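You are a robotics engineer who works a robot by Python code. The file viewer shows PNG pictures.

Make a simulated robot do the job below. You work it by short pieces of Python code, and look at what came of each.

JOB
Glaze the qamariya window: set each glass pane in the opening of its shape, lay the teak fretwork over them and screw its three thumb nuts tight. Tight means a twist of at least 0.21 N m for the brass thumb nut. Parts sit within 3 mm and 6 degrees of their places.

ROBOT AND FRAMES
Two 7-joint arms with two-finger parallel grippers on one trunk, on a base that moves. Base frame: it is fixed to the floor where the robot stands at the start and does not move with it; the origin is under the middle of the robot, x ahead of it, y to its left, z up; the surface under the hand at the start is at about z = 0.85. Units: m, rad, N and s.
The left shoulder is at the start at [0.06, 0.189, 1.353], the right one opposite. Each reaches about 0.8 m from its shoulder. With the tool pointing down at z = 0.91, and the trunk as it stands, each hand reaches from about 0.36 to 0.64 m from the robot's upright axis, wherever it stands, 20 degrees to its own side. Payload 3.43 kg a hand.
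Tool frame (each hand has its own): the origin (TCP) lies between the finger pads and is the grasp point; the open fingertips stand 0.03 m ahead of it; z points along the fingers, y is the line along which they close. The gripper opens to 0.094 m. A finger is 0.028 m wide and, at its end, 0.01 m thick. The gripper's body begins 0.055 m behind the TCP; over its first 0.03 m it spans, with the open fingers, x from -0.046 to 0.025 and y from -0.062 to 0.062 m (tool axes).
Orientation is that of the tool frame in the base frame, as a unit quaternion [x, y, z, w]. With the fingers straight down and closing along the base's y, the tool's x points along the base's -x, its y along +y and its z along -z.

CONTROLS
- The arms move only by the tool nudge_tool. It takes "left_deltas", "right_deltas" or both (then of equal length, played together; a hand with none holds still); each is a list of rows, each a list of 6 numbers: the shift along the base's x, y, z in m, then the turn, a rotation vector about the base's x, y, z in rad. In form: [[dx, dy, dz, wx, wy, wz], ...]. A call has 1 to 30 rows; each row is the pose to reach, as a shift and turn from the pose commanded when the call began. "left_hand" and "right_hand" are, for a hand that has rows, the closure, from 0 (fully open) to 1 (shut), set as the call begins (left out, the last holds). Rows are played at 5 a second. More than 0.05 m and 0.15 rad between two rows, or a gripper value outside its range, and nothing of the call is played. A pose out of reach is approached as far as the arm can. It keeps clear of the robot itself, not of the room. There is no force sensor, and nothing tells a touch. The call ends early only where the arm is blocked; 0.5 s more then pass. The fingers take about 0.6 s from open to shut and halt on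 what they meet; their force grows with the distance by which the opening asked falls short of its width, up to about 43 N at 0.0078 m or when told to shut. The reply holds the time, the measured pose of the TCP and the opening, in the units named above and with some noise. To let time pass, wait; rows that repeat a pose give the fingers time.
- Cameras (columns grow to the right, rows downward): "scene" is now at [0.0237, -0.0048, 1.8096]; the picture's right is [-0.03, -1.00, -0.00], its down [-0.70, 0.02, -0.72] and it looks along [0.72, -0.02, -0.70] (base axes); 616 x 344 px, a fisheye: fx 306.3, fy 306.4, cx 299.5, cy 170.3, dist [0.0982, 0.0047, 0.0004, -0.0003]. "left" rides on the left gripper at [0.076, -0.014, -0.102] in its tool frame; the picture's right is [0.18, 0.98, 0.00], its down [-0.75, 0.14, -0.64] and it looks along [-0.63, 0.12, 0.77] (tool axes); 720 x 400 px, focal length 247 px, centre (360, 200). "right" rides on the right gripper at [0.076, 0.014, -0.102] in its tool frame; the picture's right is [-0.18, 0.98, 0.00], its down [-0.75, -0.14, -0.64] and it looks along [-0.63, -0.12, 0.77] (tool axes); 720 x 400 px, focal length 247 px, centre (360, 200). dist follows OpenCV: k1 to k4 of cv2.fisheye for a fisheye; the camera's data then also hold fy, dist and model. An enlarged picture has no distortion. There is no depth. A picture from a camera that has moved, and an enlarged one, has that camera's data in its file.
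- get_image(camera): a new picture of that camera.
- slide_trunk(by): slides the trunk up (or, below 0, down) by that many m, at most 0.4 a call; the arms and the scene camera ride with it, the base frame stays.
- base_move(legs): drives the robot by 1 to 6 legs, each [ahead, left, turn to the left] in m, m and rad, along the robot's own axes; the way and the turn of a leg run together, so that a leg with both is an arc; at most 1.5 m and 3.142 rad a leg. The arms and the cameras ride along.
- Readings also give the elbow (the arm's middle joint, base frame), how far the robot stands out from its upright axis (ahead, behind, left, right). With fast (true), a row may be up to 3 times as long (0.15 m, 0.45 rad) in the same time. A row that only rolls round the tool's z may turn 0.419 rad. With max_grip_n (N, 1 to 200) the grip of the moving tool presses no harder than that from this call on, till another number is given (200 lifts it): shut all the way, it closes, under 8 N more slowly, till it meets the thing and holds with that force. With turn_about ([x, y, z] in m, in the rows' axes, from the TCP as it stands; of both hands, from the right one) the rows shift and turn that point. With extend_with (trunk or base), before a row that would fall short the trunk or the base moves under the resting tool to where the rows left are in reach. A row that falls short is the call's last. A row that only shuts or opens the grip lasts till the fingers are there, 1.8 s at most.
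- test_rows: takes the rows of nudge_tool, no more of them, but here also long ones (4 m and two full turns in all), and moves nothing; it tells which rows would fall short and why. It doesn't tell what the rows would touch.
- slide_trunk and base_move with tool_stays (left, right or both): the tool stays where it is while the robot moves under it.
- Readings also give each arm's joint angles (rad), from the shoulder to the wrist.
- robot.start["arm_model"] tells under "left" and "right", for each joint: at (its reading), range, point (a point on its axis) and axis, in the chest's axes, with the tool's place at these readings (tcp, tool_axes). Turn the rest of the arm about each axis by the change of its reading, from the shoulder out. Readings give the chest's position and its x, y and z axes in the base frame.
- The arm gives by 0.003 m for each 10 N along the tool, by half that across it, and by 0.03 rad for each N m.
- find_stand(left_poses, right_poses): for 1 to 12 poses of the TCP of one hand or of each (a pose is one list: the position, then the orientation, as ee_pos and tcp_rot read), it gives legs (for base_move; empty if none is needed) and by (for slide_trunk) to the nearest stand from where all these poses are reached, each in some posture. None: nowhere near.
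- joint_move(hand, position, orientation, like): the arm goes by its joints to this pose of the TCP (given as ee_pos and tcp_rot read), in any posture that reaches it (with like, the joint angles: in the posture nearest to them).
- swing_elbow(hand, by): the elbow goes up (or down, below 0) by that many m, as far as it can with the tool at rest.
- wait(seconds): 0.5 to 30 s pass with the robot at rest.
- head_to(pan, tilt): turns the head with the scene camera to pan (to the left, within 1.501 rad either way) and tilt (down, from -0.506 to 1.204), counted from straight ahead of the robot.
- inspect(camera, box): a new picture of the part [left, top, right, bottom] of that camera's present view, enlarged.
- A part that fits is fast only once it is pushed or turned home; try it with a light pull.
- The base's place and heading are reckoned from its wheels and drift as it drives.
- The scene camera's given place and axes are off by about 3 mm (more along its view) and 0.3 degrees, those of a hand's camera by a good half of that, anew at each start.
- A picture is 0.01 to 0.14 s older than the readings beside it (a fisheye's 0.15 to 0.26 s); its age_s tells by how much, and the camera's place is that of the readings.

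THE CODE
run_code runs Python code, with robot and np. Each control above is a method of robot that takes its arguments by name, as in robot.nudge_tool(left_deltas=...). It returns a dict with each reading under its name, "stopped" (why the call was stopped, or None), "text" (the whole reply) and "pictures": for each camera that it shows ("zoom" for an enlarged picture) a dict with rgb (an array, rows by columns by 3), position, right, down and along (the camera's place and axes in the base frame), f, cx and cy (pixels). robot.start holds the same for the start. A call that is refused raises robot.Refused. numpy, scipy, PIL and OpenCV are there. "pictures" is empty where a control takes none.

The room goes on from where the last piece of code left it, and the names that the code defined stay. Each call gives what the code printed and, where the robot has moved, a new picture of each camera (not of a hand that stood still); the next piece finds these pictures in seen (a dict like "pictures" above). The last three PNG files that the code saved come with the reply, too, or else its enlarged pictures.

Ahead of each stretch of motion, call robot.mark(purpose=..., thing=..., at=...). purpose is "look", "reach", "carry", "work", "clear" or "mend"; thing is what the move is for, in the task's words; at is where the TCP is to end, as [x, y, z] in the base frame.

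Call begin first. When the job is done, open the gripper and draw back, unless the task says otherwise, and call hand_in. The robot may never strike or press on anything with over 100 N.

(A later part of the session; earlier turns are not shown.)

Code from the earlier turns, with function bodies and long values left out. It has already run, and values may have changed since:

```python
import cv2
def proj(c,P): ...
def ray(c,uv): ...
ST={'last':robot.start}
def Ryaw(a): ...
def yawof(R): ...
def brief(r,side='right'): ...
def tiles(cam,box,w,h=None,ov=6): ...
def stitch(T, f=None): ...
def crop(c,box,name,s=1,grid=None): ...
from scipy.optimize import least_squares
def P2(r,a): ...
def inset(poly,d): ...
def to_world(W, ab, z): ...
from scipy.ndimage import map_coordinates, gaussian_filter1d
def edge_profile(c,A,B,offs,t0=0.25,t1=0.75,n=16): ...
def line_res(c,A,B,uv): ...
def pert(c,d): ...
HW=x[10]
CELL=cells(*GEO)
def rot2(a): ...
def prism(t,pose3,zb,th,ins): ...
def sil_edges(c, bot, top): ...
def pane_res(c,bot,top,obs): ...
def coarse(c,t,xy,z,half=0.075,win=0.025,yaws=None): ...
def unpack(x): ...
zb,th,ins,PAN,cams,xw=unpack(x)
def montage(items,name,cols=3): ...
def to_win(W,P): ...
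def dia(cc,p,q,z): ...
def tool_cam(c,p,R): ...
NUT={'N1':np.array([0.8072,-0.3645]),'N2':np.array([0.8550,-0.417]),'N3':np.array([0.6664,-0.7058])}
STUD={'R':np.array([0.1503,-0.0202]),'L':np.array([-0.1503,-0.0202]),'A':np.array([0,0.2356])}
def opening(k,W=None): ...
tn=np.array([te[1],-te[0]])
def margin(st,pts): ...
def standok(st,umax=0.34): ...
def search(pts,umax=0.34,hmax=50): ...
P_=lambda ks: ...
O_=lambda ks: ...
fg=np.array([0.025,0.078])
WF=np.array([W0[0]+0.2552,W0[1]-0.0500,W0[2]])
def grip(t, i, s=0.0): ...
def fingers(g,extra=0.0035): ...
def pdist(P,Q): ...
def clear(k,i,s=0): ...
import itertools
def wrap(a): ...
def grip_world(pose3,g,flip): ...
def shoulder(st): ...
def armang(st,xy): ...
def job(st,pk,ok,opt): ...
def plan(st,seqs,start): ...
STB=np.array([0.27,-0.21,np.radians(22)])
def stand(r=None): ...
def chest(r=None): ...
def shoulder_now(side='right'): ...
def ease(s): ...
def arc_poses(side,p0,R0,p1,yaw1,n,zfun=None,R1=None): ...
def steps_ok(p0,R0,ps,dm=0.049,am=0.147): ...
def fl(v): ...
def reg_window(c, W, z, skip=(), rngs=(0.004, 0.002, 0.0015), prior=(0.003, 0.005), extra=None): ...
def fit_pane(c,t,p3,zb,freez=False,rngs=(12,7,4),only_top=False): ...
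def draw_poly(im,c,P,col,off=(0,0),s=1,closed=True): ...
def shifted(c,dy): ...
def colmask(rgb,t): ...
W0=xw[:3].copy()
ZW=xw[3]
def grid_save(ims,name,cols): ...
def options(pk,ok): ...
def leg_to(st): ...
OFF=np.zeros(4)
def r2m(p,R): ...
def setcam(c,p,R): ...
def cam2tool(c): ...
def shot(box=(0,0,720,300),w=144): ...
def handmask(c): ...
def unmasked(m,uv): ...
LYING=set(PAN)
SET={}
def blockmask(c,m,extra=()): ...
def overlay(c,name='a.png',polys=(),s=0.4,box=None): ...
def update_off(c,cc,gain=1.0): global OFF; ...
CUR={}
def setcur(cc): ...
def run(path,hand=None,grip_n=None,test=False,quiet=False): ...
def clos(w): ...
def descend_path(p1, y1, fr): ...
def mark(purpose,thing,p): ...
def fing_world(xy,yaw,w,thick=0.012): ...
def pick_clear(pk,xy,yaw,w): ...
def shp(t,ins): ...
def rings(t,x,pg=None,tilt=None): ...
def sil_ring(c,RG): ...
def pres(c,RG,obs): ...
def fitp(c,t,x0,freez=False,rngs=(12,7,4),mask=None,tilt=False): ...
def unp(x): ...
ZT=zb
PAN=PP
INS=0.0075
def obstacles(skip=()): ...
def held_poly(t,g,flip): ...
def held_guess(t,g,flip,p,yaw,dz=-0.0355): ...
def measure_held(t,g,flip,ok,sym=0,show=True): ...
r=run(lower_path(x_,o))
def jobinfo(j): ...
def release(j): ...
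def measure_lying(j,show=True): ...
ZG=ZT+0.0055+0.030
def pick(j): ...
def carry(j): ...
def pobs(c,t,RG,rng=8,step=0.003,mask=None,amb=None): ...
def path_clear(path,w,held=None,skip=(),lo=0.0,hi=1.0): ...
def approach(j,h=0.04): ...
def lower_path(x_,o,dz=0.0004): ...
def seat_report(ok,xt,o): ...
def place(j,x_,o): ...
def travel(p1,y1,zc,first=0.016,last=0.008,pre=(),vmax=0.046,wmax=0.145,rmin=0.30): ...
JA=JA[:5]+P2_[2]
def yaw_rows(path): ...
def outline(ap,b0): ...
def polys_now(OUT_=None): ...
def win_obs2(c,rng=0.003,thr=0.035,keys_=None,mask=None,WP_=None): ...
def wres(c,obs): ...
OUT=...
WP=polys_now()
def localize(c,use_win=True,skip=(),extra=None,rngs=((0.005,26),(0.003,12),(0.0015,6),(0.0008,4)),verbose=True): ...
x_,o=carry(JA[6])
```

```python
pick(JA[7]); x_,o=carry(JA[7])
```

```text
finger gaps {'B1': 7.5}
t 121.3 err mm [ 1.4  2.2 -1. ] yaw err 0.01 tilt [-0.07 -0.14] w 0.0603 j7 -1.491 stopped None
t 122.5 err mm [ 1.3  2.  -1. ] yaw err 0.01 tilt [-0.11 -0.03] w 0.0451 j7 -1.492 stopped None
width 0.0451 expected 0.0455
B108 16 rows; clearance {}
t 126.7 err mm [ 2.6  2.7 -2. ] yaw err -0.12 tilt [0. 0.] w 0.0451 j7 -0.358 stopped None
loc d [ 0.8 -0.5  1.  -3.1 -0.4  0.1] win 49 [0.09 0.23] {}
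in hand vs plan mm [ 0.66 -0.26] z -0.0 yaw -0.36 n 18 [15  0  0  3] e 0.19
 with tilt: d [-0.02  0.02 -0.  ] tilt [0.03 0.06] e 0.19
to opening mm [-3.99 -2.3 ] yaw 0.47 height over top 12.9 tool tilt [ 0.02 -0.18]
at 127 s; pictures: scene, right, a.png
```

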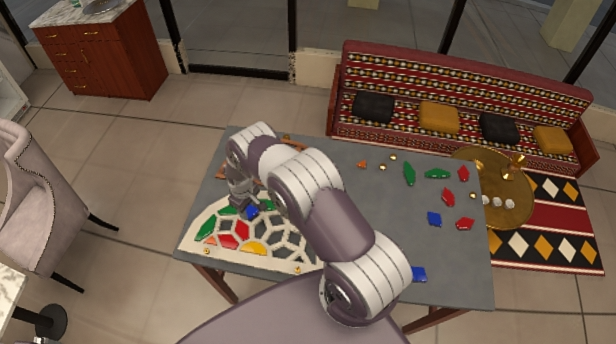

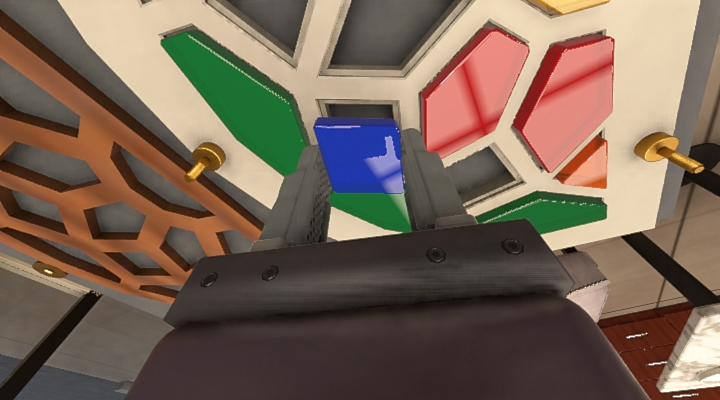

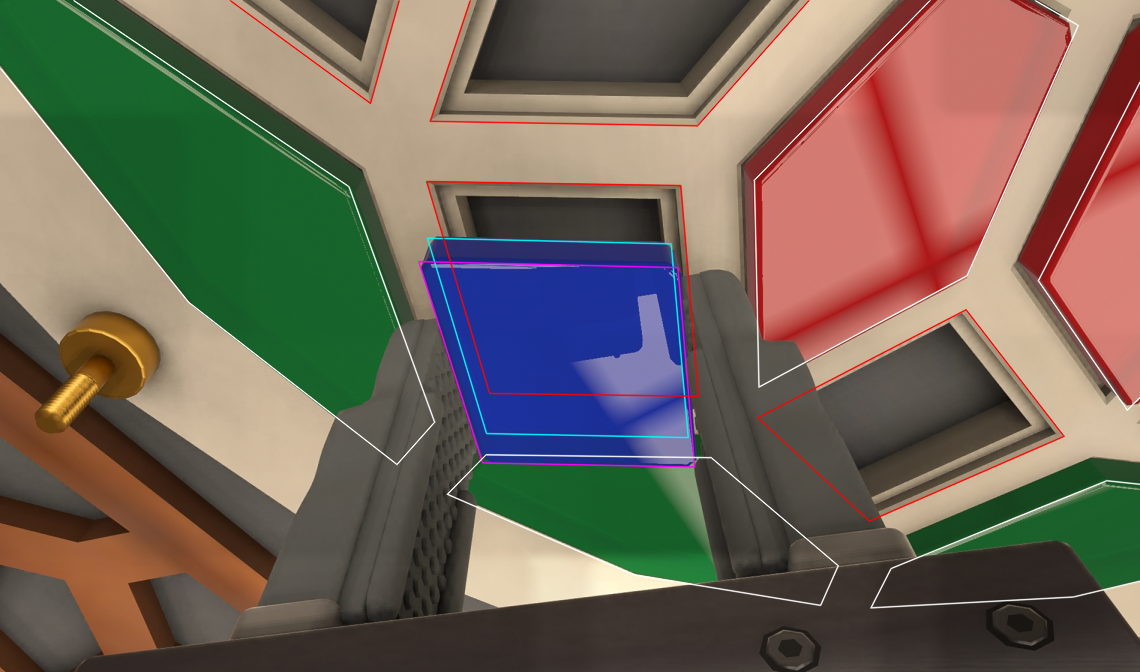

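```python
def gobs(c,RG,rng=3.5,step=0.003,mask=None):
    lv=sil_ring(c,RG); obs=[]; n=RG.shape[1]; H,Wd=c['rgb'].shape[:2]
    for i in range(n):
        A,B=RG[lv[i],i],RG[lv[i],(i+1)%n]; L=np.linalg.norm(B-A); m=0.0035/L
        a,b=proj(c,A),proj(c,B); e=(b-a)/np.linalg.norm(b-a); nr=np.array([e[1],-e[0]])
        for s_ in np.linspace(m,1-m,max(2,int(L/step))):
            p=proj(c,A+(B-A)*s_)
            if not(12<p[0]<Wd-12 and 12<p[1]<H-12) or (mask is not None and not unmasked(mask,p)): continue
            o=np.arange(-rng-2,rng+2.01,0.25); uv=(p+o[None,:,None]*nr+np.arange(-4,5)[:,None,None]*e).astype(np.float32)
            S=cv2.remap(c['rgb'],uv[...,0],uv[...,1],cv2.INTER_LINEAR).astype(float).mean(0)
            G=np.linalg.norm(np.gradient(gaussian_filter1d(S,2.5,axis=0),axis=0),axis=1)*4; j=8+int(np.argmax(G[8:-8]))
            if G[j]<6 or j in(8,len(G)-9): continue
            den=G[j-1]-2*G[j]+G[j+1]; obs.append((i,lv[i],p+nr*(o[j]+(0.125*(G[j-1]-G[j+1])/den if den<0 else 0))))
    return obs
def gfit(c,t,x0,mask=None,tilt=False,freez=True,rngs=(4,2.5)):
    x=np.array(x0,float); z0=x[3]
    for rg in rngs:
        ob=gobs(c,rings(t,x,tilt=x[4:]),rng=rg,mask=mask)
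        f=lambda x:np.r_[pres(c,rings(t,x,tilt=x[4:]),ob),(x[3]-z0)/(0.004 if freez else 1e-5),x[4:]/(0.02 if tilt else 1e-5)]
        s=least_squares(f,x,loss='cauchy',f_scale=0.6,x_scale=[.001,.001,.02,.001,.02,.02]); x=s.x
    return x,ob,float(np.median(abs(s.fun[:-3])))
def bodymask(c):
    m=np.zeros(c['rgb'].shape[:2],np.uint8); P=np.array([(178,262),(200,240),(480,212),(545,205),(580,235),(600,400),(120,400)],float)
    cv2.fillPoly(m,[((P-[360,200])*c['f']/247+[c['cx'],c['cy']]).astype(np.int32)],1); return m
def measure_held(t,g,flip,ok,sym=0,show=True,again=False):
    if again: cc=ST['cc']
    else:
        c=shot(); p,R=cam2tool(c); x0=held_guess(t,g,flip,p,yawof(R))
        ex=np.zeros(c['rgb'].shape[:2],np.uint8); ex=blockmask(c,ex,[np.vstack(prism(t,x0[:3],x0[3]-.002,.016,INS-.002))])
        cc=localize(c,extra=ex); update_off(c,cc,0.5); setcur(cc)
    x0=held_guess(t,g,flip,CUR['p'],CUR['yaw']); bm=bodymask(cc)
    xc,ob,e=fitp(cc,t,x0,freez=True,rngs=(22,12,6,4),mask=bm)
    x_,obg,eg=gfit(cc,t,xc,mask=bm); xt,obt,et=gfit(cc,t,x_,mask=bm,tilt=True,rngs=(3,2))
    o=opening(ok); o[2]+=np.pi*sym
    for nm,q,b,e_ in(('colour',xc,ob,e),('gradient',x_,obg,eg),('tilted',xt,obt,et)):
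        print(nm,'in hand',((q[:2]-x0[:2])@rot2(CUR['yaw'])*1000).round(2),'z',round((q[3]-x0[3])*1000,2),'yaw',round(np.degrees(wrap(q[2]-x0[2])),2),'tilt',np.degrees(q[4:]).round(2),np.bincount([w[0] for w in b]),'e',round(e_,2))
    print('to opening mm',((o[:2]-x_[:2])*1000).round(2),'yaw',round(np.degrees(wrap(o[2]-x_[2])),2),'height over top',round((x_[3]-ZW)*1000,1),'tool tilt',np.degrees(CUR['R'].apply([0,0,1])[:2]).round(2))
    if show:
        RG=rings(t,x_); u=proj(cc,RG.mean((0,1)))
        polys=[(RG[1],(0,255,255)),(RG[2],(255,0,255))]+[(to_world(W0,inset(CELL[k],HW),ZW),(255,0,0)) for k in CELL if k not in SET]+[(rings(k[0],np.r_[q,ZW-.004])[2],(255,255,255)) for k,q in SET.items()]
        overlay(cc,'a.png',polys,0.6,[u[0]-800,u[1]-600,u[0]+800,u[1]+480])
    ST['cc']=cc; ST['held']=x_; ST['heldt']=xt
    return x_,o
pk,ok,g,flip,sym=jobinfo(JA[7]); x_,o=measure_held('B',g,flip,ok,sym,show=False,again=True)
```

```text
colour in hand [-0.01  0.06] z 0.93 yaw -0.26 tilt [-0.  0.] [15 15 15 15] e 0.28
gradient in hand [-0.01  0.04] z 0.94 yaw -0.21 tilt [0. 0.] [15 12 15 14] e 0.37
tilted in hand [0.09 0.17] z 0.81 yaw 0.17 tilt [0.59 0.43] [15 12 15 15] e 0.27
to opening mm [-3.37 -1.91] yaw 0.33 height over top 13.8 tool tilt [ 0.02 -0.18]
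at 127 s; pictures: none, as the robot has not moved
```

```python
place(JA[7],x_,o); approach(JA[8]); measure_lying(JA[8])
```

```text
t 127.9 err mm [-1.1  0.6  0.8] yaw err 0.42 tilt [-0.15 -0.21] w 0.0451 j7 -0.361 stopped None
loc d [-0.1 -0.2 -0.5 -1.5 -2.6 -1.7] win 48 [0.15 0.68] {}
colour in hand [-0.21  0.04] z 1.03 yaw -0.24 tilt [0. 0.] [15 15  0 15] e 0.23
gradient in hand [-0.61  0.1 ] z 1.54 yaw -0.33 tilt [ 0. -0.] [15 13 15 13] e 0.18
tilted in hand [-0.52  0.11] z 1.4 yaw -0.23 tilt [ 0.31 -0.04] [15 12 15 12] e 0.17
to opening mm [1.27 0.4 ] yaw -0.02 height over top -2.5 tool tilt [ 0.  -0.3]
tracking error [-0.92  0.15  0.39] 0.33
seat: by tool -3.21 by pane -2.54
corner heights [-2.6 -2.5 -2.7 -2.9] gaps to wall [-0.1, 1.82, 2.08, 0.12] tip 1.41
t 128.6 err mm [-0.4  0.4 -0.3] yaw err 0.07 tilt [-0.15 -0.21] w 0.0499 j7 -0.358 stopped None
B2 18 rows; clearance {}
t 132.7 err mm [-0.7 -1.1  0.1] yaw err -0.22 tilt [ 0.23 -0.26] w 0.0499 j7 -2.194 stopped None
loc d [-2.9 -1.5 -0.5  3.3 -3.8 -0.5] win 0 None {'B4': (23, 0.22), 'B2': (36, 0.14)}
pane vs map mm [-0. -0.] yaw -0.12 [15 15 15 15] e 0.18 | free z 0.03 0.17
at 133 s; pictures: scene, right, seat.png, a.png
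```

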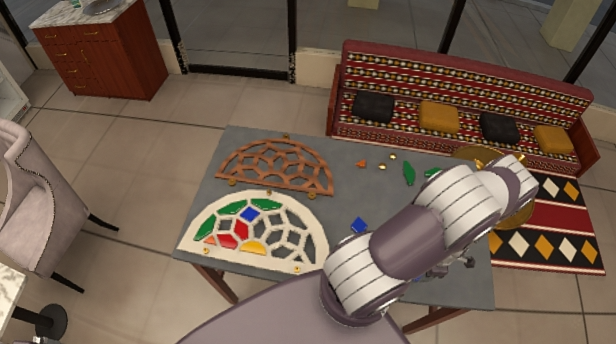

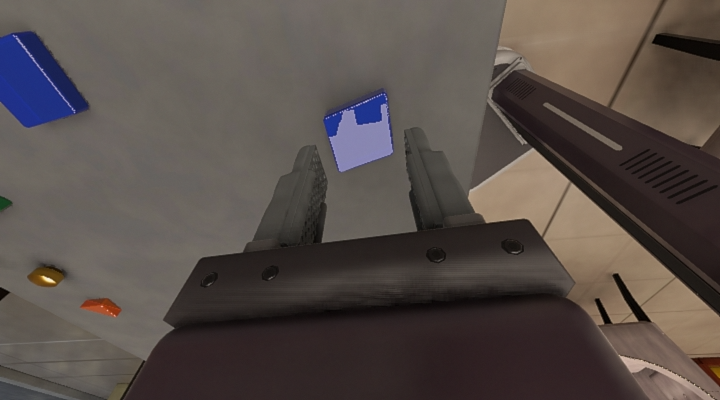

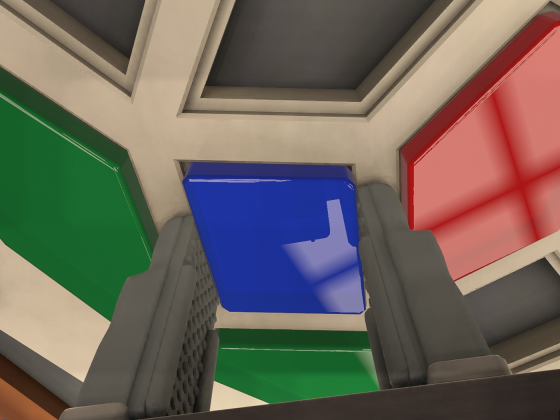

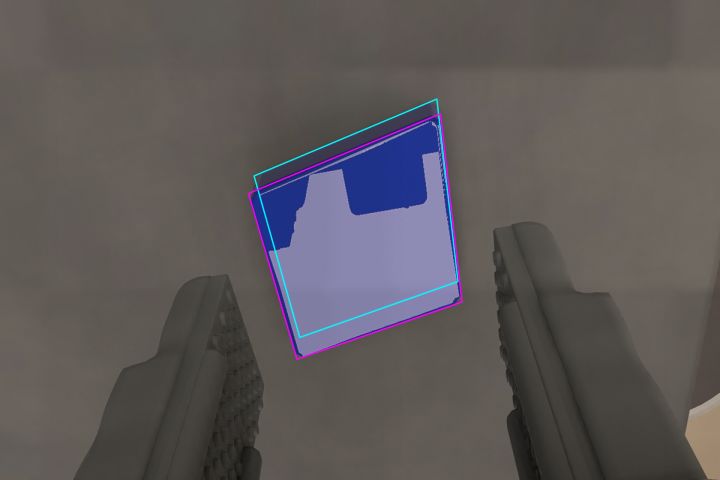

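```python
cc=ST['cc']; st=stand(); Cr=(cc['position'][:2]-OFF[:2]-st[:2])@rot2(st[2]); print('camera in robot frame',Cr)
for uv in [(720,152),(720,250),(720,270),(600,100),(600,182)]:
    d=ray(cc,(np.array(uv)-[360,200])*cc['f']/247+[cc['cx'],cc['cy']])[:2]@rot2(st[2])
    print(uv,[(y,round(float(Cr[0]+d[0]/d[1]*(y-Cr[1])),3)) for y in(-0.13,-0.1,0.1,0.13)])
crop(cc,[2350,150,3600,1500],'col.png',0.5)
def lower_path(x_,o,dz=0.0004):
    dy=wrap(o[2]-x_[2]); p0,y0=CUR['p'],CUR['yaw']
    xy=o[:2]+rot2(dy)@(p0[:2]-x_[:2]); z=max(p0[2]+(ZW-.004+dz-x_[3]),ZW+0.0304)
    d=xy-p0[:2]; n_=np.linalg.norm(d); xy=p0[:2]+d*(1-min(0.0004,0.15*n_)/n_)
    return [(np.r_[xy,p0[2]+(z-p0[2])*f],y0+dy) for f in(0.2,0.5,0.75,0.92,1)]
pick(JA[8]); x_,o=carry(JA[8])
```

```text
camera in robot frame [-0.02588349 -0.55485187]
(720, 152) [(-0.13, -0.198), (-0.1, -0.21), (0.1, -0.291), (0.13, -0.304)]
(720, 250) [(-0.13, -0.117), (-0.1, -0.124), (0.1, -0.166), (0.13, -0.173)]
(720, 270) [(-0.13, -0.103), (-0.1, -0.108), (0.1, -0.145), (0.13, -0.15)]
(600, 100) [(-0.13, -0.196), (-0.1, -0.208), (0.1, -0.288), (0.13, -0.3)]
(600, 182) [(-0.13, -0.098), (-0.1, -0.103), (0.1, -0.136), (0.13, -0.141)]
finger gaps {'B2': 7.5}
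t 134.7 err mm [ 1.6  0.9 -0.3] yaw err 0.22 tilt [0.26 0.23] w 0.0603 j7 -2.183 stopped None
t 136.3 err mm [ 1.5  0.6 -0.1] yaw err 0.30 tilt [0.1  0.24] w 0.0452 j7 -2.182 stopped None
width 0.0452 expected 0.0455
B144 20 rows; clearance {}
t 141.5 err mm [ 2.5 -0.1  1. ] yaw err 0.26 tilt [-0.24 -0.21] w 0.0452 j7 -2.18 stopped None
loc d [ 1.1  1.3  0.2  4.8 -2.  -1. ] win 62 [0.09 0.2 ] {}
colour in hand [-0.88  0.08] z 0.28 yaw -0.31 tilt [ 0. -0.] [15 15 15 15] e 0.34
gradient in hand [-1.14  0.03] z 0.34 yaw -0.23 tilt [ 0. -0.] [15 15 13 15] e 0.51
tilted in hand [-1.08 -0.1 ] z 0.26 yaw -0.35 tilt [ 1.07 -0.51] [15 13 13 15] e 0.48
to opening mm [-4.99 -1.59] yaw 0.02 height over top 15.5 tool tilt [-0.13  0.06]
at 141 s; pictures: scene, right, col.png, a.png
```

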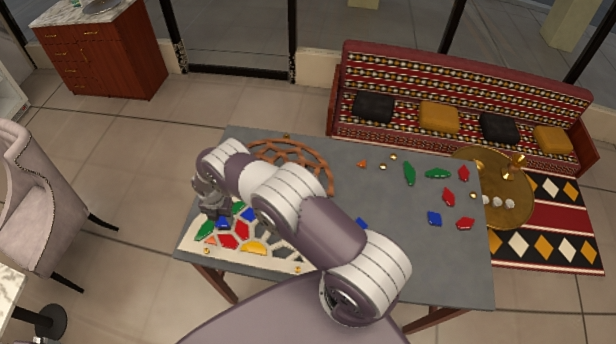

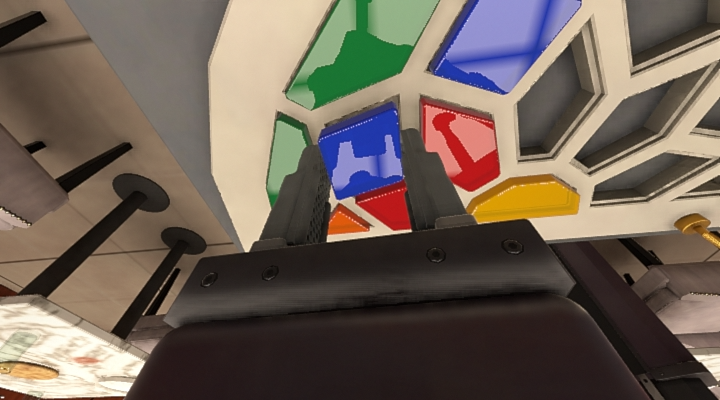

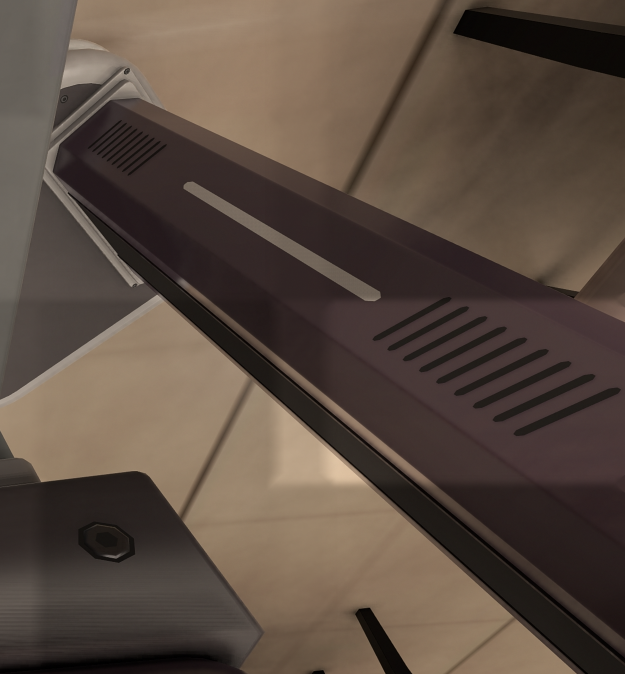

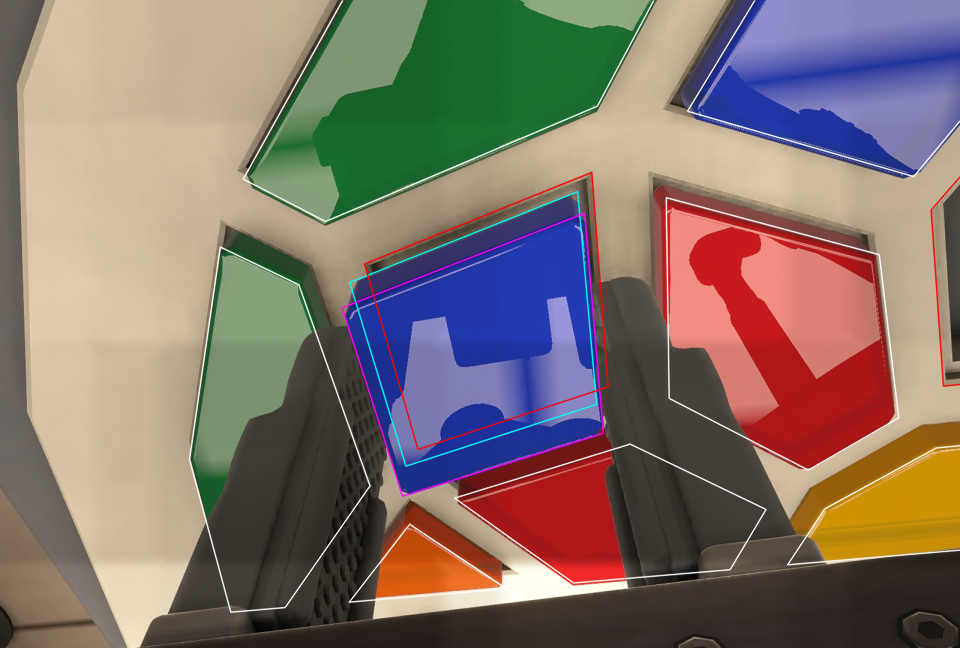

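```python
place(JA[8],x_,o)
Bp2=P_('R2 R3 R5 G2 G3 O1 B3 B4')+O_('R18 R54 R90 G18 G54 O0 B36 B72')
print(search(Bp2,umax=0.33))
Cp=[to_world(WF,fg,0)[:2],to_world(W0,fg,0)[:2]]+list(NUT.values())+[to_world(W0,s,0)[:2] for s in STUD.values()]
for stt in [STB,np.array([0.27,-0.21,np.radians(26)]),np.array([0.275,-0.205,np.radians(28)])]:
    m,r_,a=margin(stt,Bp2); print(stt,stt[:2]@tn); print(r_.round(3)); print(a.round(0))
```

```text
t 142.6 err mm [-0.6  1.1 -0.9] yaw err 0.02 tilt [-0.24 -0.21] w 0.0452 j7 -2.173 stopped None
loc d [ 0.7 -0.8  0.6  3.4 -1.7 -0.6] win 52 [0.12 0.29] {}
colour in hand [-1.01  0.17] z 0.47 yaw -0.35 tilt [-0. -0.] [15 15 15] e 0.28
gradient in hand [-0.58  0.08] z 0.0 yaw -0.52 tilt [ 0. -0.] [14 15 12 15] e 0.45
tilted in hand [-0.85  0.03] z 0.44 yaw -0.37 tilt [ 0.25 -1.22] [15 15 12 15] e 0.16
to opening mm [-0.08 -0.83] yaw 0.31 height over top -4.3 tool tilt [-0.15 -0.02]
tracking error [ 0.26  0.68 -0.33] -0.02
seat: by tool -3.93 by pane -4.26
corner heights [-3.3 -4.2 -4.4 -3.4] gaps to wall [1.84, 0.6, 0.07, 1.37] tip 1.24
t 143.5 err mm [-1.  -0.4 -1. ] yaw err 0.03 tilt [ 0.1  -0.24] w 0.0503 j7 -2.157 stopped None
[[ 0.019  0.27  -0.21  22.   ]
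 [ 0.019  0.26  -0.22  18.   ]
 [ 0.018  0.26  -0.21  22.   ]]
[ 0.27       -0.21        0.38397244] 0.3076783398186684
[0.355 0.312 0.505 0.395 0.437 0.434 0.205 0.238 0.391 0.428 0.486 0.304 0.389 0.335 0.366 0.449]
[-64. -82. -64. -37. -53. -12.  15. -63.  57.  50.  49.  52.  39.  59.  48.  42.]
[ 0.27       -0.21        0.45378561] 0.3076783398186684
[0.354 0.315 0.504 0.387 0.433 0.422 0.191 0.237 0.38  0.416 0.474 0.292 0.376 0.324 0.354 0.436]
[-70. -89. -70. -43. -58. -16.  11. -70.  54.  47.  46.  49.  35.  57.  45.  39.]
[ 0.275      -0.205       0.48869219] 0.3115328129661949
[0.354 0.32  0.503 0.381 0.43  0.411 0.177 0.237 0.368 0.404 0.461 0.28  0.363 0.313 0.342 0.423]
[-74. -93. -73. -47. -62. -20.   8. -75.  53.  46.  44.  49.  34.  56.  44.  38.]
at 144 s; pictures: scene, right, seat.png
```

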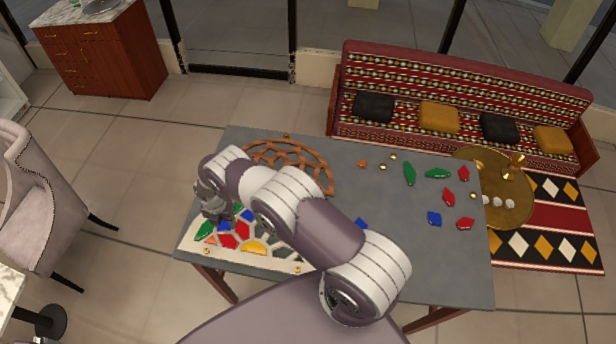

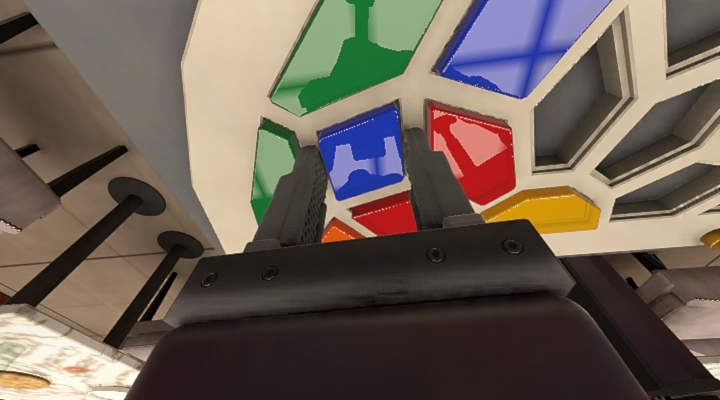

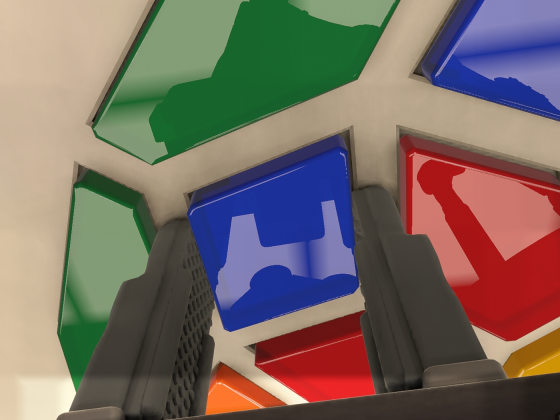

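```python
STB=np.array([0.27,-0.21,np.radians(24)])
seqsB=[]
for gs in itertools.permutations(['G2','G3']):
  for go in itertools.permutations(['G54','G18']):
    for rs in itertools.permutations(['R2','R3','R5']):
      for bs in itertools.permutations(['B3','B4']):
        for bo in itertools.permutations(['B72','B36']):
          seqsB.append([('O1','O0')]+list(zip(gs,go))+list(zip(rs,['R90','R54','R18']))+list(zip(bs,bo)))
PB=plan(STB,seqsB,(CUR['p'][:2],CUR['yaw']-np.radians(6))); JB=PB[2]
for w in JB: print(w)
pk,ok,g,flip,sym=jobinfo(JB[0]); xy,yw=grip_world(PAN[pk],g,flip)
st=stand(); q=st[:2]+rot2(st[2])@((xy-STB[:2])@rot2(STB[2])); yq=yw-STB[2]+st[2]
path=travel(np.r_[q,0.96],yq,0.96,last=0); print(len(path),path_clear(path,ST['last']['right_width'],lo=1/len(path)),leg_to(STB))
mark('reach','orange glass pane',np.r_[xy,ZG]); run(path,test=True)
r=robot.base_move(legs=[leg_to(STB)]); ST['last']=r; brief(r); print(r['robot x, y, heading'],r['chest position'])
```

```text
('O1', 'O0', (0, 0, 0, 1), -61, 78, -70, -3)
('G2', 'G18', (2, 0.005, 0, 1), -11, 177, 6, 103)
('G3', 'G54', (2, 0, 0, 1), 80, 213, 111, 152)
('R2', 'R90', (3, 0, 0, 1), 20, 6, 63, -65)
('R5', 'R54', (3, 0, 0, 1), -1, -30, 42, -103)
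('R3', 'R18', (3, 0.003, 0, 1), -60, -66, 1, -146)
('B3', 'B36', (1, 0, 1, 1), -41, -15, -78, -86)
('B4', 'B72', (1, 0, 1, 1), -5, 21, 37, -44)
Traceback (most recent call last):
  File "code63", line 14, in <module>
    path=travel(np.r_[q,0.96],yq,0.96,last=0); print(len(path),path_clear(path,ST['last']['right_width'],lo=1/len(path)),leg_to(STB))
  File "code51", line 18, in travel
    raise RuntimeError('too long')
RuntimeError: too long
at 144 s; pictures: none, as the robot has not moved
```

```python
from functools import lru_cache
OPS=['O0','G54','G18','R90','R54','R18','B72','B36']; PKS=['O1','G2','G3','R2','R3','R5','B3','B4']
JOBS=[]
for ok in OPS:
    for pk in PKS:
        if pk[0]!=ok[0]: continue
        for opt in options(pk,ok):
            p1_,j1,a1,p2_,j2,a2=job(STB,pk,ok,opt)
            if max(abs(j1),abs(j2))>np.radians(160): continue
            i_=opt[0] if not opt[2] else opt[0]+2
            blk={k for k,v in clear(ok,i_,opt[1]).items() if v<1.8}
            if blk&set(SET): continue
            JOBS.append((pk,ok,opt,p1_,j1+a1,p2_,j2+a2,frozenset(blk),j1,j2))
def cst(pa,ya,pb,yb):
    n_=max(np.linalg.norm(pa-pb)/0.04,abs(ya-yb)/0.14); return n_+2*abs(ya-yb)+(100 if abs(ya-yb)>3.45 else 0)
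S_,h_=shoulder_now(); a_now=armang(stand(),CUR['p'][:2]); y_now=a_now+wrap(CUR['yaw']-a_now)+STB[2]-stand()[2]; p_now=STB[:2]+rot2(STB[2])@((CUR['p'][:2]-stand()[:2])@rot2(stand()[2]))
@lru_cache(None)
def best(done,used,last):
    if len(done)==8: return 0,()
    pa,ya=(p_now,y_now) if last<0 else JOBS[last][5:7]; b=(1e9,())
    for i,J in enumerate(JOBS):
        if J[0] in used or J[1] in done or J[7]&done: continue
        c_,seq=best(done|{J[1]},used|{J[0]},i); c_+=cst(pa,ya,J[3],J[4])+cst(*J[3:7])
        if c_<b[0]: b=(c_,(i,)+seq)
    return b
c_,seq=best(frozenset(),frozenset(),-1); print(c_,np.degrees(y_now))
JB=[JOBS[i][:3] for i in seq]
for i in seq: J=JOBS[i]; print(J[:3],np.degrees([J[4],J[6],J[8],J[9]]).round(0),set(J[7]))
```

```text
278.86207228754097 165.713097636083
('R5', 'R90', (3, 0, 0, 1)) [ -1.   6.  42. -65.] {'R54', 'B72'}
('O1', 'O0', (0, 0, 0, 1)) [-61.  78. -70.  -3.] {'R18', 'G18'}
('R2', 'R54', (3, 0, 0, 1)) [  20.  -30.   63. -103.] {'R18', 'B36'}
('R3', 'R18', (3, 0.003, 0, 1)) [ -60.  -66.    1. -146.] set()
('G3', 'G54', (2, 0, 0, 0)) [-100.   33.  -69.  -28.] {'B36', 'B72'}
('B4', 'B72', (1, 0, 1, 1)) [ -5.  21.  37. -44.] set()
('G2', 'G18', (2, 0.005, 0, 1)) [-11. 177.   6. 103.] {'B36'}
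('B3', 'B36', (1, 0, 1, 0)) [139. 165. 102.  94.] set()
at 144 s; pictures: none, as the robot has not moved
```

```python
pk,ok,g,flip,sym=jobinfo(JB[0]); xy,yw=grip_world(PAN[pk],g,flip)
st=stand(); q=st[:2]+rot2(st[2])@((xy-OFF[:2]-STB[:2])@rot2(STB[2]))+OFF[:2]; yq=yw-STB[2]+st[2]
path=travel(np.r_[q,0.955],yq,0.955,last=0); pc=path_clear(path,ST['last']['right_width'],lo=1/len(path)); print(len(path),pc,leg_to(STB))
assert not pc
mark('reach','red glass pane',np.r_[xy,ZG]); run(path,test=True)
r=robot.base_move(legs=[leg_to(STB)]); ST['last']=r; brief(r); print(r['robot x, y, heading'],r['chest position'])
```

```text
25 {} [0.0537628769346398, -0.26574594348749536, -0.10212097952136112]
t 149.5 err mm [-2.2 -0.3 -1. ] yaw err 0.03 tilt [-0.12  0.22] w 0.0503 j7 -0.744 stopped None
t 151.9 right [ 0.7614 -0.7047  0.9556] yaw -1.60 tilt [-0.11  0.35] w 0.0503 q [1.189, 1.302, 0.307, 0.892, 0.005, 0.644, -0.744] stopped None
[0.2677, -0.2031, 0.419] [0.2707, -0.21, 1.3558]
at 152 s; pictures: scene, right, left
```

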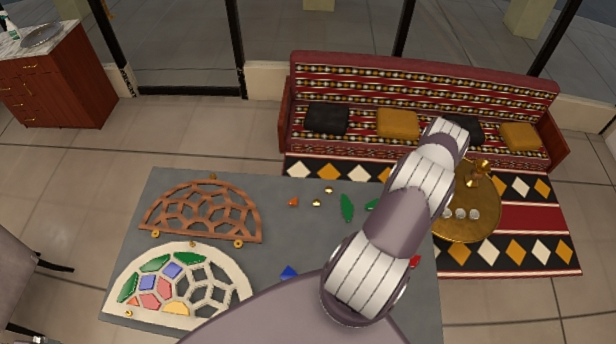

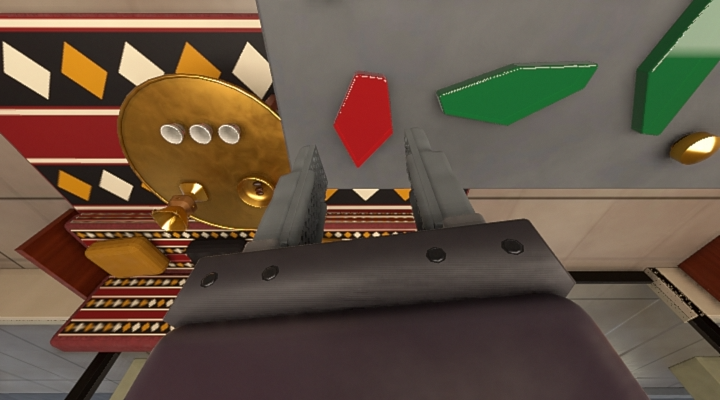

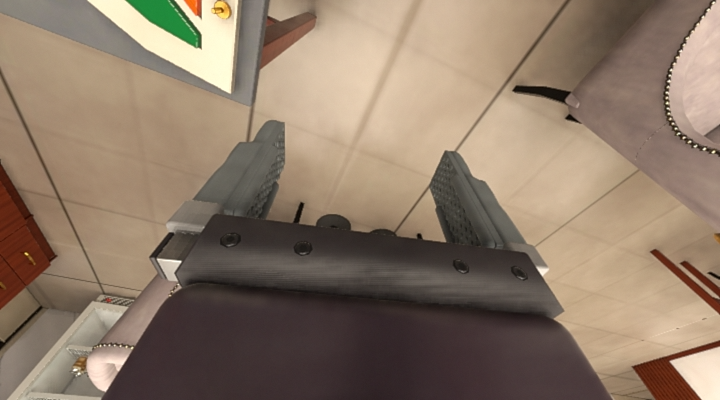

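```python
c=shot()
for k in ['R5','G3']:
    p=coarse(c,k[0],PAN[k][:2],ZT+.01,yaws=PAN[k][2]+np.radians(np.arange(-6,7,1))); print(k,((p[:2]-PAN[k][:2])*1000).round(1),np.degrees(p[2]-PAN[k][2]).round(1))
cc=localize(c,rngs=((0.005,50),(0.005,26),(0.003,12),(0.0015,6),(0.0008,4)))
p,R=cam2tool(cc); pr,Rr=c['tcp']; print(p,pr,np.degrees(yawof(R)-yawof(Rr)))
TS=tiles('scene',[95,165,340,335],84); S3=stitch(TS,1600)
d=np.zeros(6); bmS=blockmask(S3,np.zeros(S3['rgb'].shape[:2],np.uint8),[np.vstack(prism(k[0],p_,ZW,.008,INS)) for k,p_ in SET.items()])
_=overlay(S3,'a.png',[(to_world(W0,WP[k],ZW),(255,0,0)) for k in WP],0.8)
```

```text
R5 [2. 3.] 0.0
G3 [2. 3.] -1.0
loc d [-1.5 -2.7 -0.8 -1.8  0.4 -1.4] win 0 None {'G3': (29, 0.33), 'R5': (38, 0.37), 'G2': (32, 0.99)}
[ 0.76641338 -0.70241013  0.95241231] [ 0.7614 -0.7047  0.9556] 0.3411407049005059
at 152 s; pictures: a.png
```

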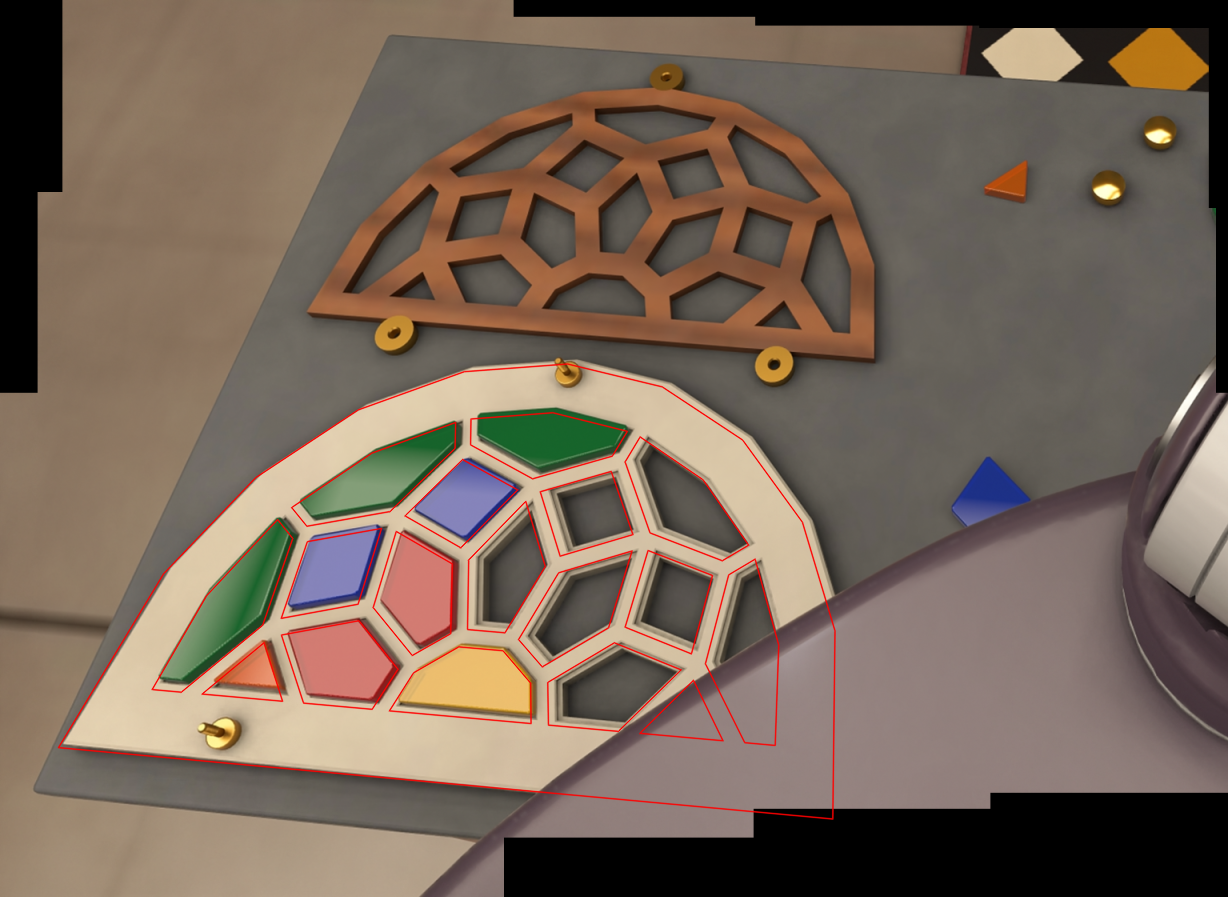

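```python
update_off(c,cc,1.0); print(OFF); measure_lying(JB[0],show=False)
pick(JB[0]); x_,o=carry(JB[0])
```

```text
[-0.00045144  0.00027481 -0.00318769  0.00666905]
loc d [ 0.   0.2 -0.  -1.8  0.4 -0.7] win 0 None {'G3': (29, 0.34), 'R5': (38, 0.36), 'G2': (32, 0.98)}
pane vs map mm [-0.09  0.02] yaw 0.06 [14 15 15 14  7] e 0.16 | free z -0.29 0.22
finger gaps {'R5': 7.5}
t 153.3 err mm [-1.1  2.4 -0.5] yaw err 0.05 tilt [-0.11  0.34] w 0.0628 j7 -0.742 stopped None
t 154.9 err mm [-1.2  2.9 -0.5] yaw err 0.05 tilt [0.12 0.46] w 0.0474 j7 -0.747 stopped None
width 0.0474 expected 0.048
R90 23 rows; clearance {}
t 160.8 err mm [-1.4  1.2  2.2] yaw err -0.14 tilt [-0.12  0.11] w 0.0474 j7 1.136 stopped None
loc d [ 1.7  1.9 -0.5 -2.5  0.7  1.7] win 78 [0.12 0.23] {}
colour in hand [ 1.26 -0.05] z -1.16 yaw 0.1 tilt [-0.  0.] [14 15 15 14  7] e 0.37
gradient in hand [ 1.33 -0.09] z -1.22 yaw 0.14 tilt [0. 0.] [14 15 12  9  7] e 0.17
tilted in hand [1.  0.1] z -0.53 yaw 0.27 tilt [1.43 0.53] [14 15 13 10  7] e 0.17
to opening mm [-1.53 -3.09] yaw -0.1 height over top 14.5 tool tilt [-0.16 -0.04]
at 161 s; pictures: scene, right, left, a.png
```

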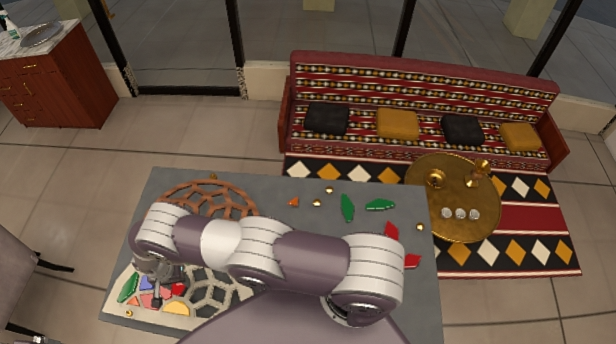

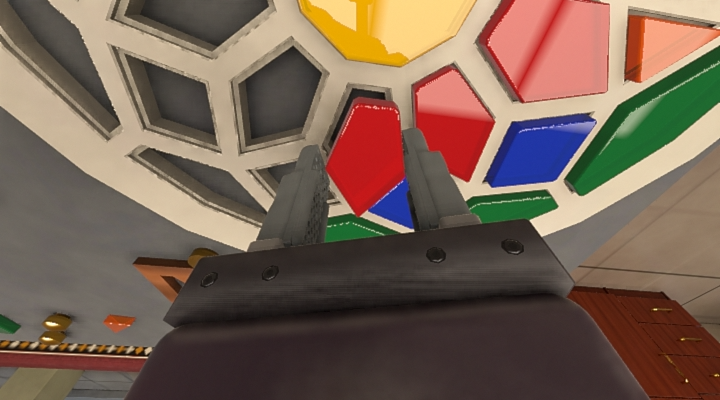

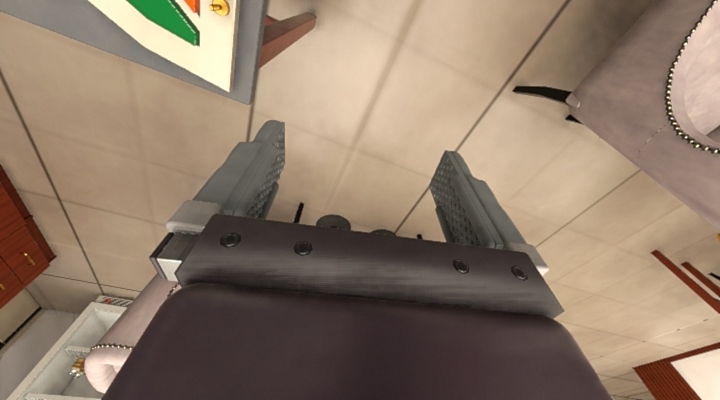

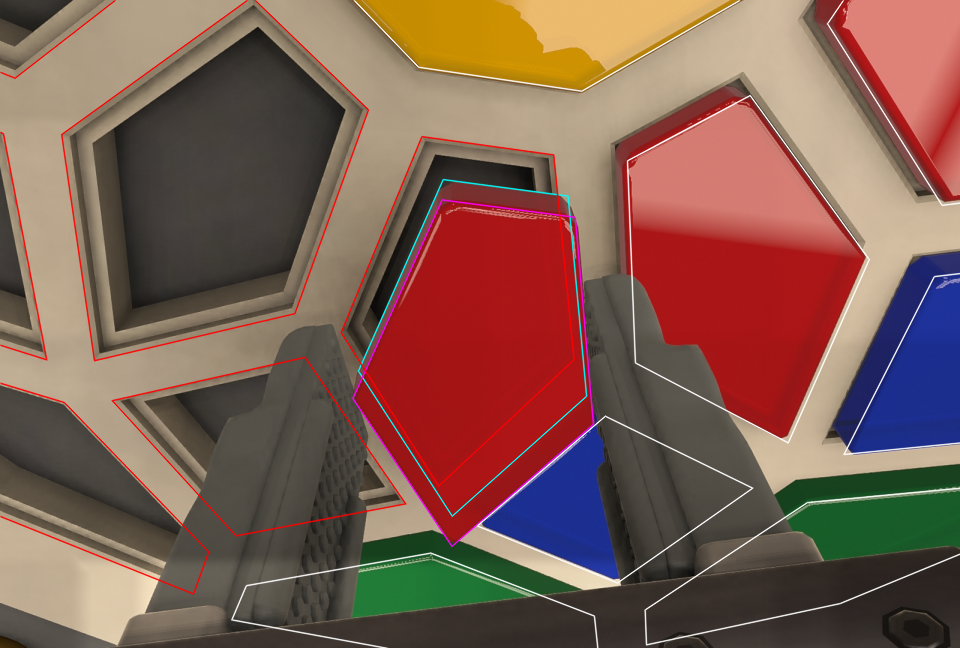

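```python
place(JB[0],x_,o); approach(JB[1]); measure_lying(JB[1])
```

```text
t 162.2 err mm [ 0.1 -0.4 -1.5] yaw err 0.03 tilt [-0.24  0.1 ] w 0.0474 j7 1.134 stopped None
loc d [ 0.8  0.2  1.2 -2.5 -0.9  1.5] win 70 [0.13 0.25] {}
colour in hand [0.98 0.01] z -0.95 yaw 0.01 tilt [-0.  0.] [14 15 15 14] e 0.12
gradient in hand [ 1.26 -0.08] z -1.22 yaw 0.04 tilt [0. 0.] [14 15 15 11  7] e 0.1
tilted in hand [ 1.27 -0.08] z -1.22 yaw 0.07 tilt [ 0.13 -0.02] [14 15 15 11  7] e 0.1
to opening mm [-1.04 -0.03] yaw -0.01 height over top -3.8 tool tilt [-0.18 -0.04]
tracking error [ 0.93 -0.34 -0.23] 0.11
seat: by tool -3.83 by pane -3.83
corner heights [-3.9 -3.9 -3.8 -3.8 -3.8] gaps to wall [1.55, 0.68, 0.25, 1.1, 2.04] tip 2.89
t 162.8 err mm [-0.   0.3  0.1] yaw err -0.06 tilt [-0.23 -0.01] w 0.0525 j7 1.134 stopped None
O1 15 rows; clearance {}
t 166.9 err mm [-0.   0.4 -1. ] yaw err 0.02 tilt [0. 0.] w 0.0525 j7 1.22 stopped None
loc d [-0.5 -0.3  0.4 -1.2  0.6 -3. ] win 0 None {'B4': (27, 0.22), 'O1': (23, 0.17)}
pane vs map mm [-0.01  0.01] yaw -0.17 [15 12 12] e 0.18 | free z 0.34 0.05
at 167 s; pictures: scene, right, seat.png, a.png
```

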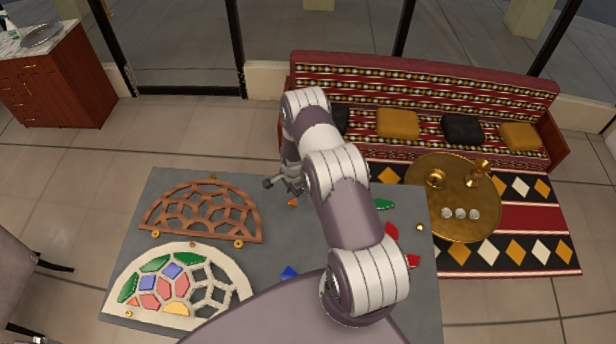

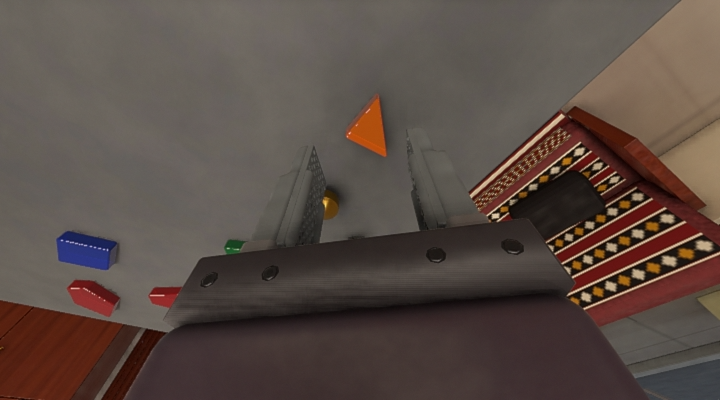

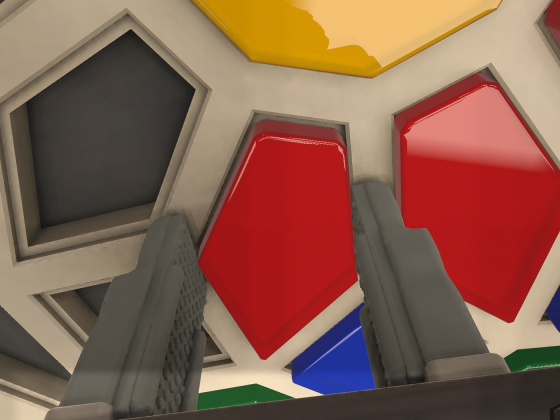

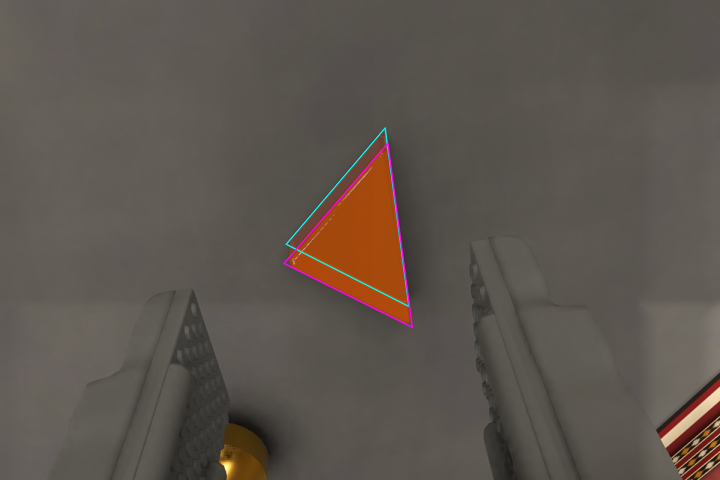

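```python
def lower_path(x_,o,dz=0.0004):
    dy=wrap(o[2]-x_[2]); p0,y0=CUR['p'],CUR['yaw']
    xy=o[:2]+rot2(dy)@(p0[:2]-x_[:2]); z=max(p0[2]+(ZW-.004+dz-x_[3]),ZW+0.0304)
    d=xy-p0[:2]; n_=np.linalg.norm(d); xy=p0[:2]+d*(1-min(0.00015,0.06*n_)/n_)
    return [(np.r_[xy,p0[2]+(z-p0[2])*f],y0+dy) for f in(0.2,0.5,0.75,0.92,1)]
KEEP={'O1':ST['cc']}
pick(JB[1]); x_,o=carry(JB[1])
```

```text
finger gaps {'O1': 7.5}
t 168.3 err mm [-0.4  0.2 -0.8] yaw err 0.16 tilt [-0.06 -0.1 ] w 0.0437 j7 1.223 stopped None
t 169.8 err mm [-1.4  0.8  1.2] yaw err 0.16 tilt [0.16 0.04] w 0.0263 j7 1.218 stopped None
width 0.0263 expected 0.0285
O0 22 rows; clearance {}
t 174.8 err mm [-1.4  0.   0.8] yaw err 0.25 tilt [-0.4   0.12] w 0.0263 j7 0.133 stopped None
loc d [ 0.9  1.9  0.3 -5.1 -1.2 -0.3] win 48 [0.21 0.39] {}
colour in hand [-0.47 -0.41] z -0.14 yaw -0.4 tilt [ 0. -0.] [ 8 12 11] e 0.38
gradient in hand [-0.43 -0.21] z -0.55 yaw 0.15 tilt [-0. -0.] [ 4 12 10] e 0.31
tilted in hand [-0.48 -0.33] z -0.67 yaw 0.13 tilt [-1.76 -0.2 ] [ 4 12 11] e 0.15
to opening mm [ 0.25 -0.89] yaw -0.38 height over top 14.2 tool tilt [-0.33 -0.17]
at 175 s; pictures: scene, right, a.png
```

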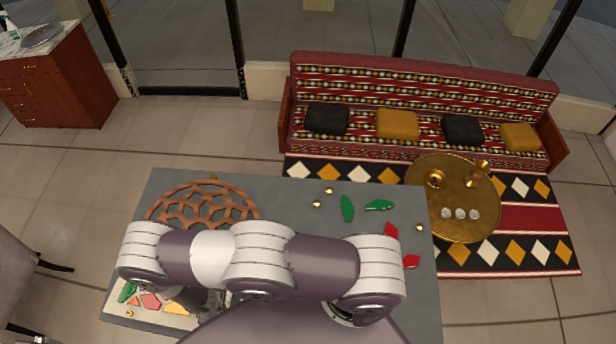

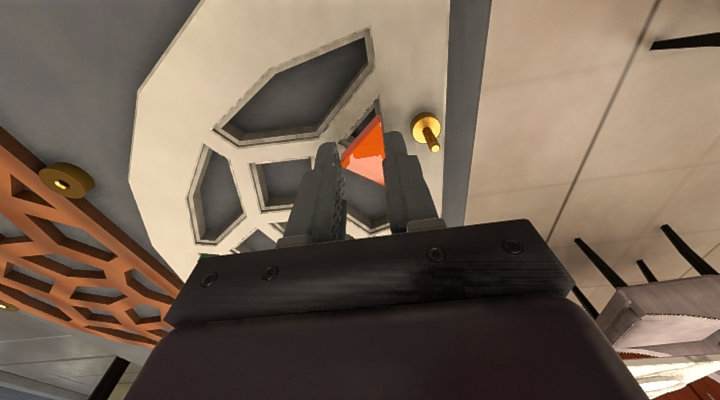

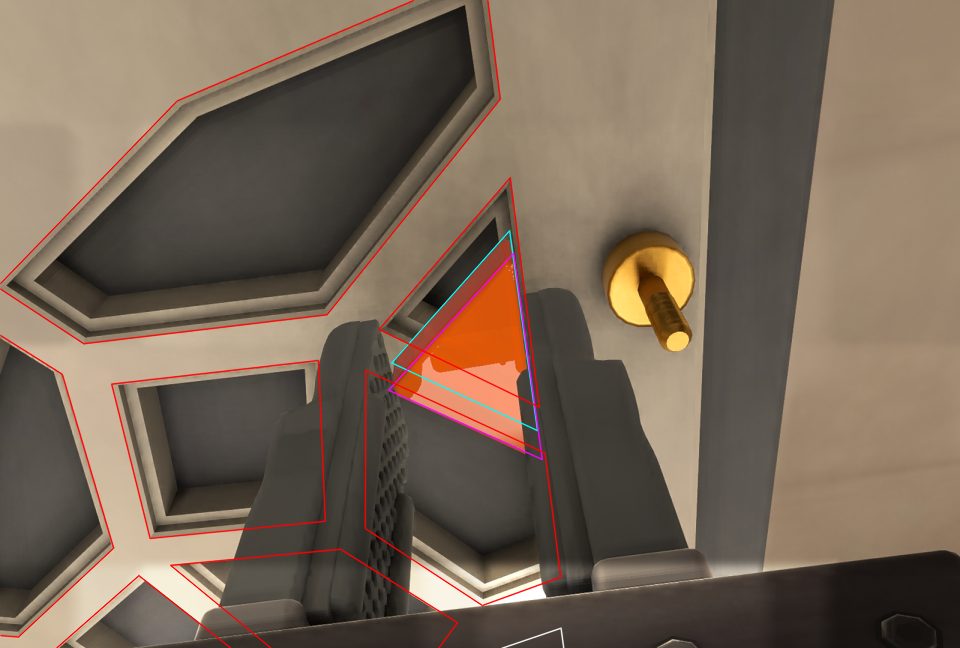

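```python
cc=ST['cc']; pk,ok,g,flip,sym=jobinfo(JB[1]); x0=held_guess('O',g,flip,CUR['p'],CUR['yaw'])
ob=[w for w in gobs(cc,rings('O',x_),rng=3,mask=bodymask(cc)) if w[0]!=0]
for yfix in(-0.0003,-0.0008):
    mk=lambda v:np.r_[x0[:2]+rot2(CUR['yaw'])@[v[0],yfix],x0[2]+v[1],x0[3]+v[2]]
    s=least_squares(lambda v:pres(cc,rings('O',mk(v)),ob),[0,0,0],loss='cauchy',f_scale=.6,x_scale=[.001,.02,.001]); print(yfix,(s.x*[1000,57.3,1000]).round(2),np.median(abs(s.fun)))
u=proj(cc,rings('O',x_).mean((0,1))); b=[u[0]-220,u[1]-260,u[0]+200,u[1]+240]
grid_save([overlay(cc,None,[],1.6,b),overlay(cc,None,[(rings('O',mk(s.x))[2],(255,0,255)),(rings('O',x_)[2],(0,255,0))],1.6,b)],'a.png',2)
xpad=np.r_[mk(s.x),0,0]
```

```text
-0.0003 [-0.15  0.26 -1.01] 0.45536643888105033
-0.0008 [ 1.12  0.26 -3.23] 0.45536652655475596
at 175 s; pictures: a.png
```

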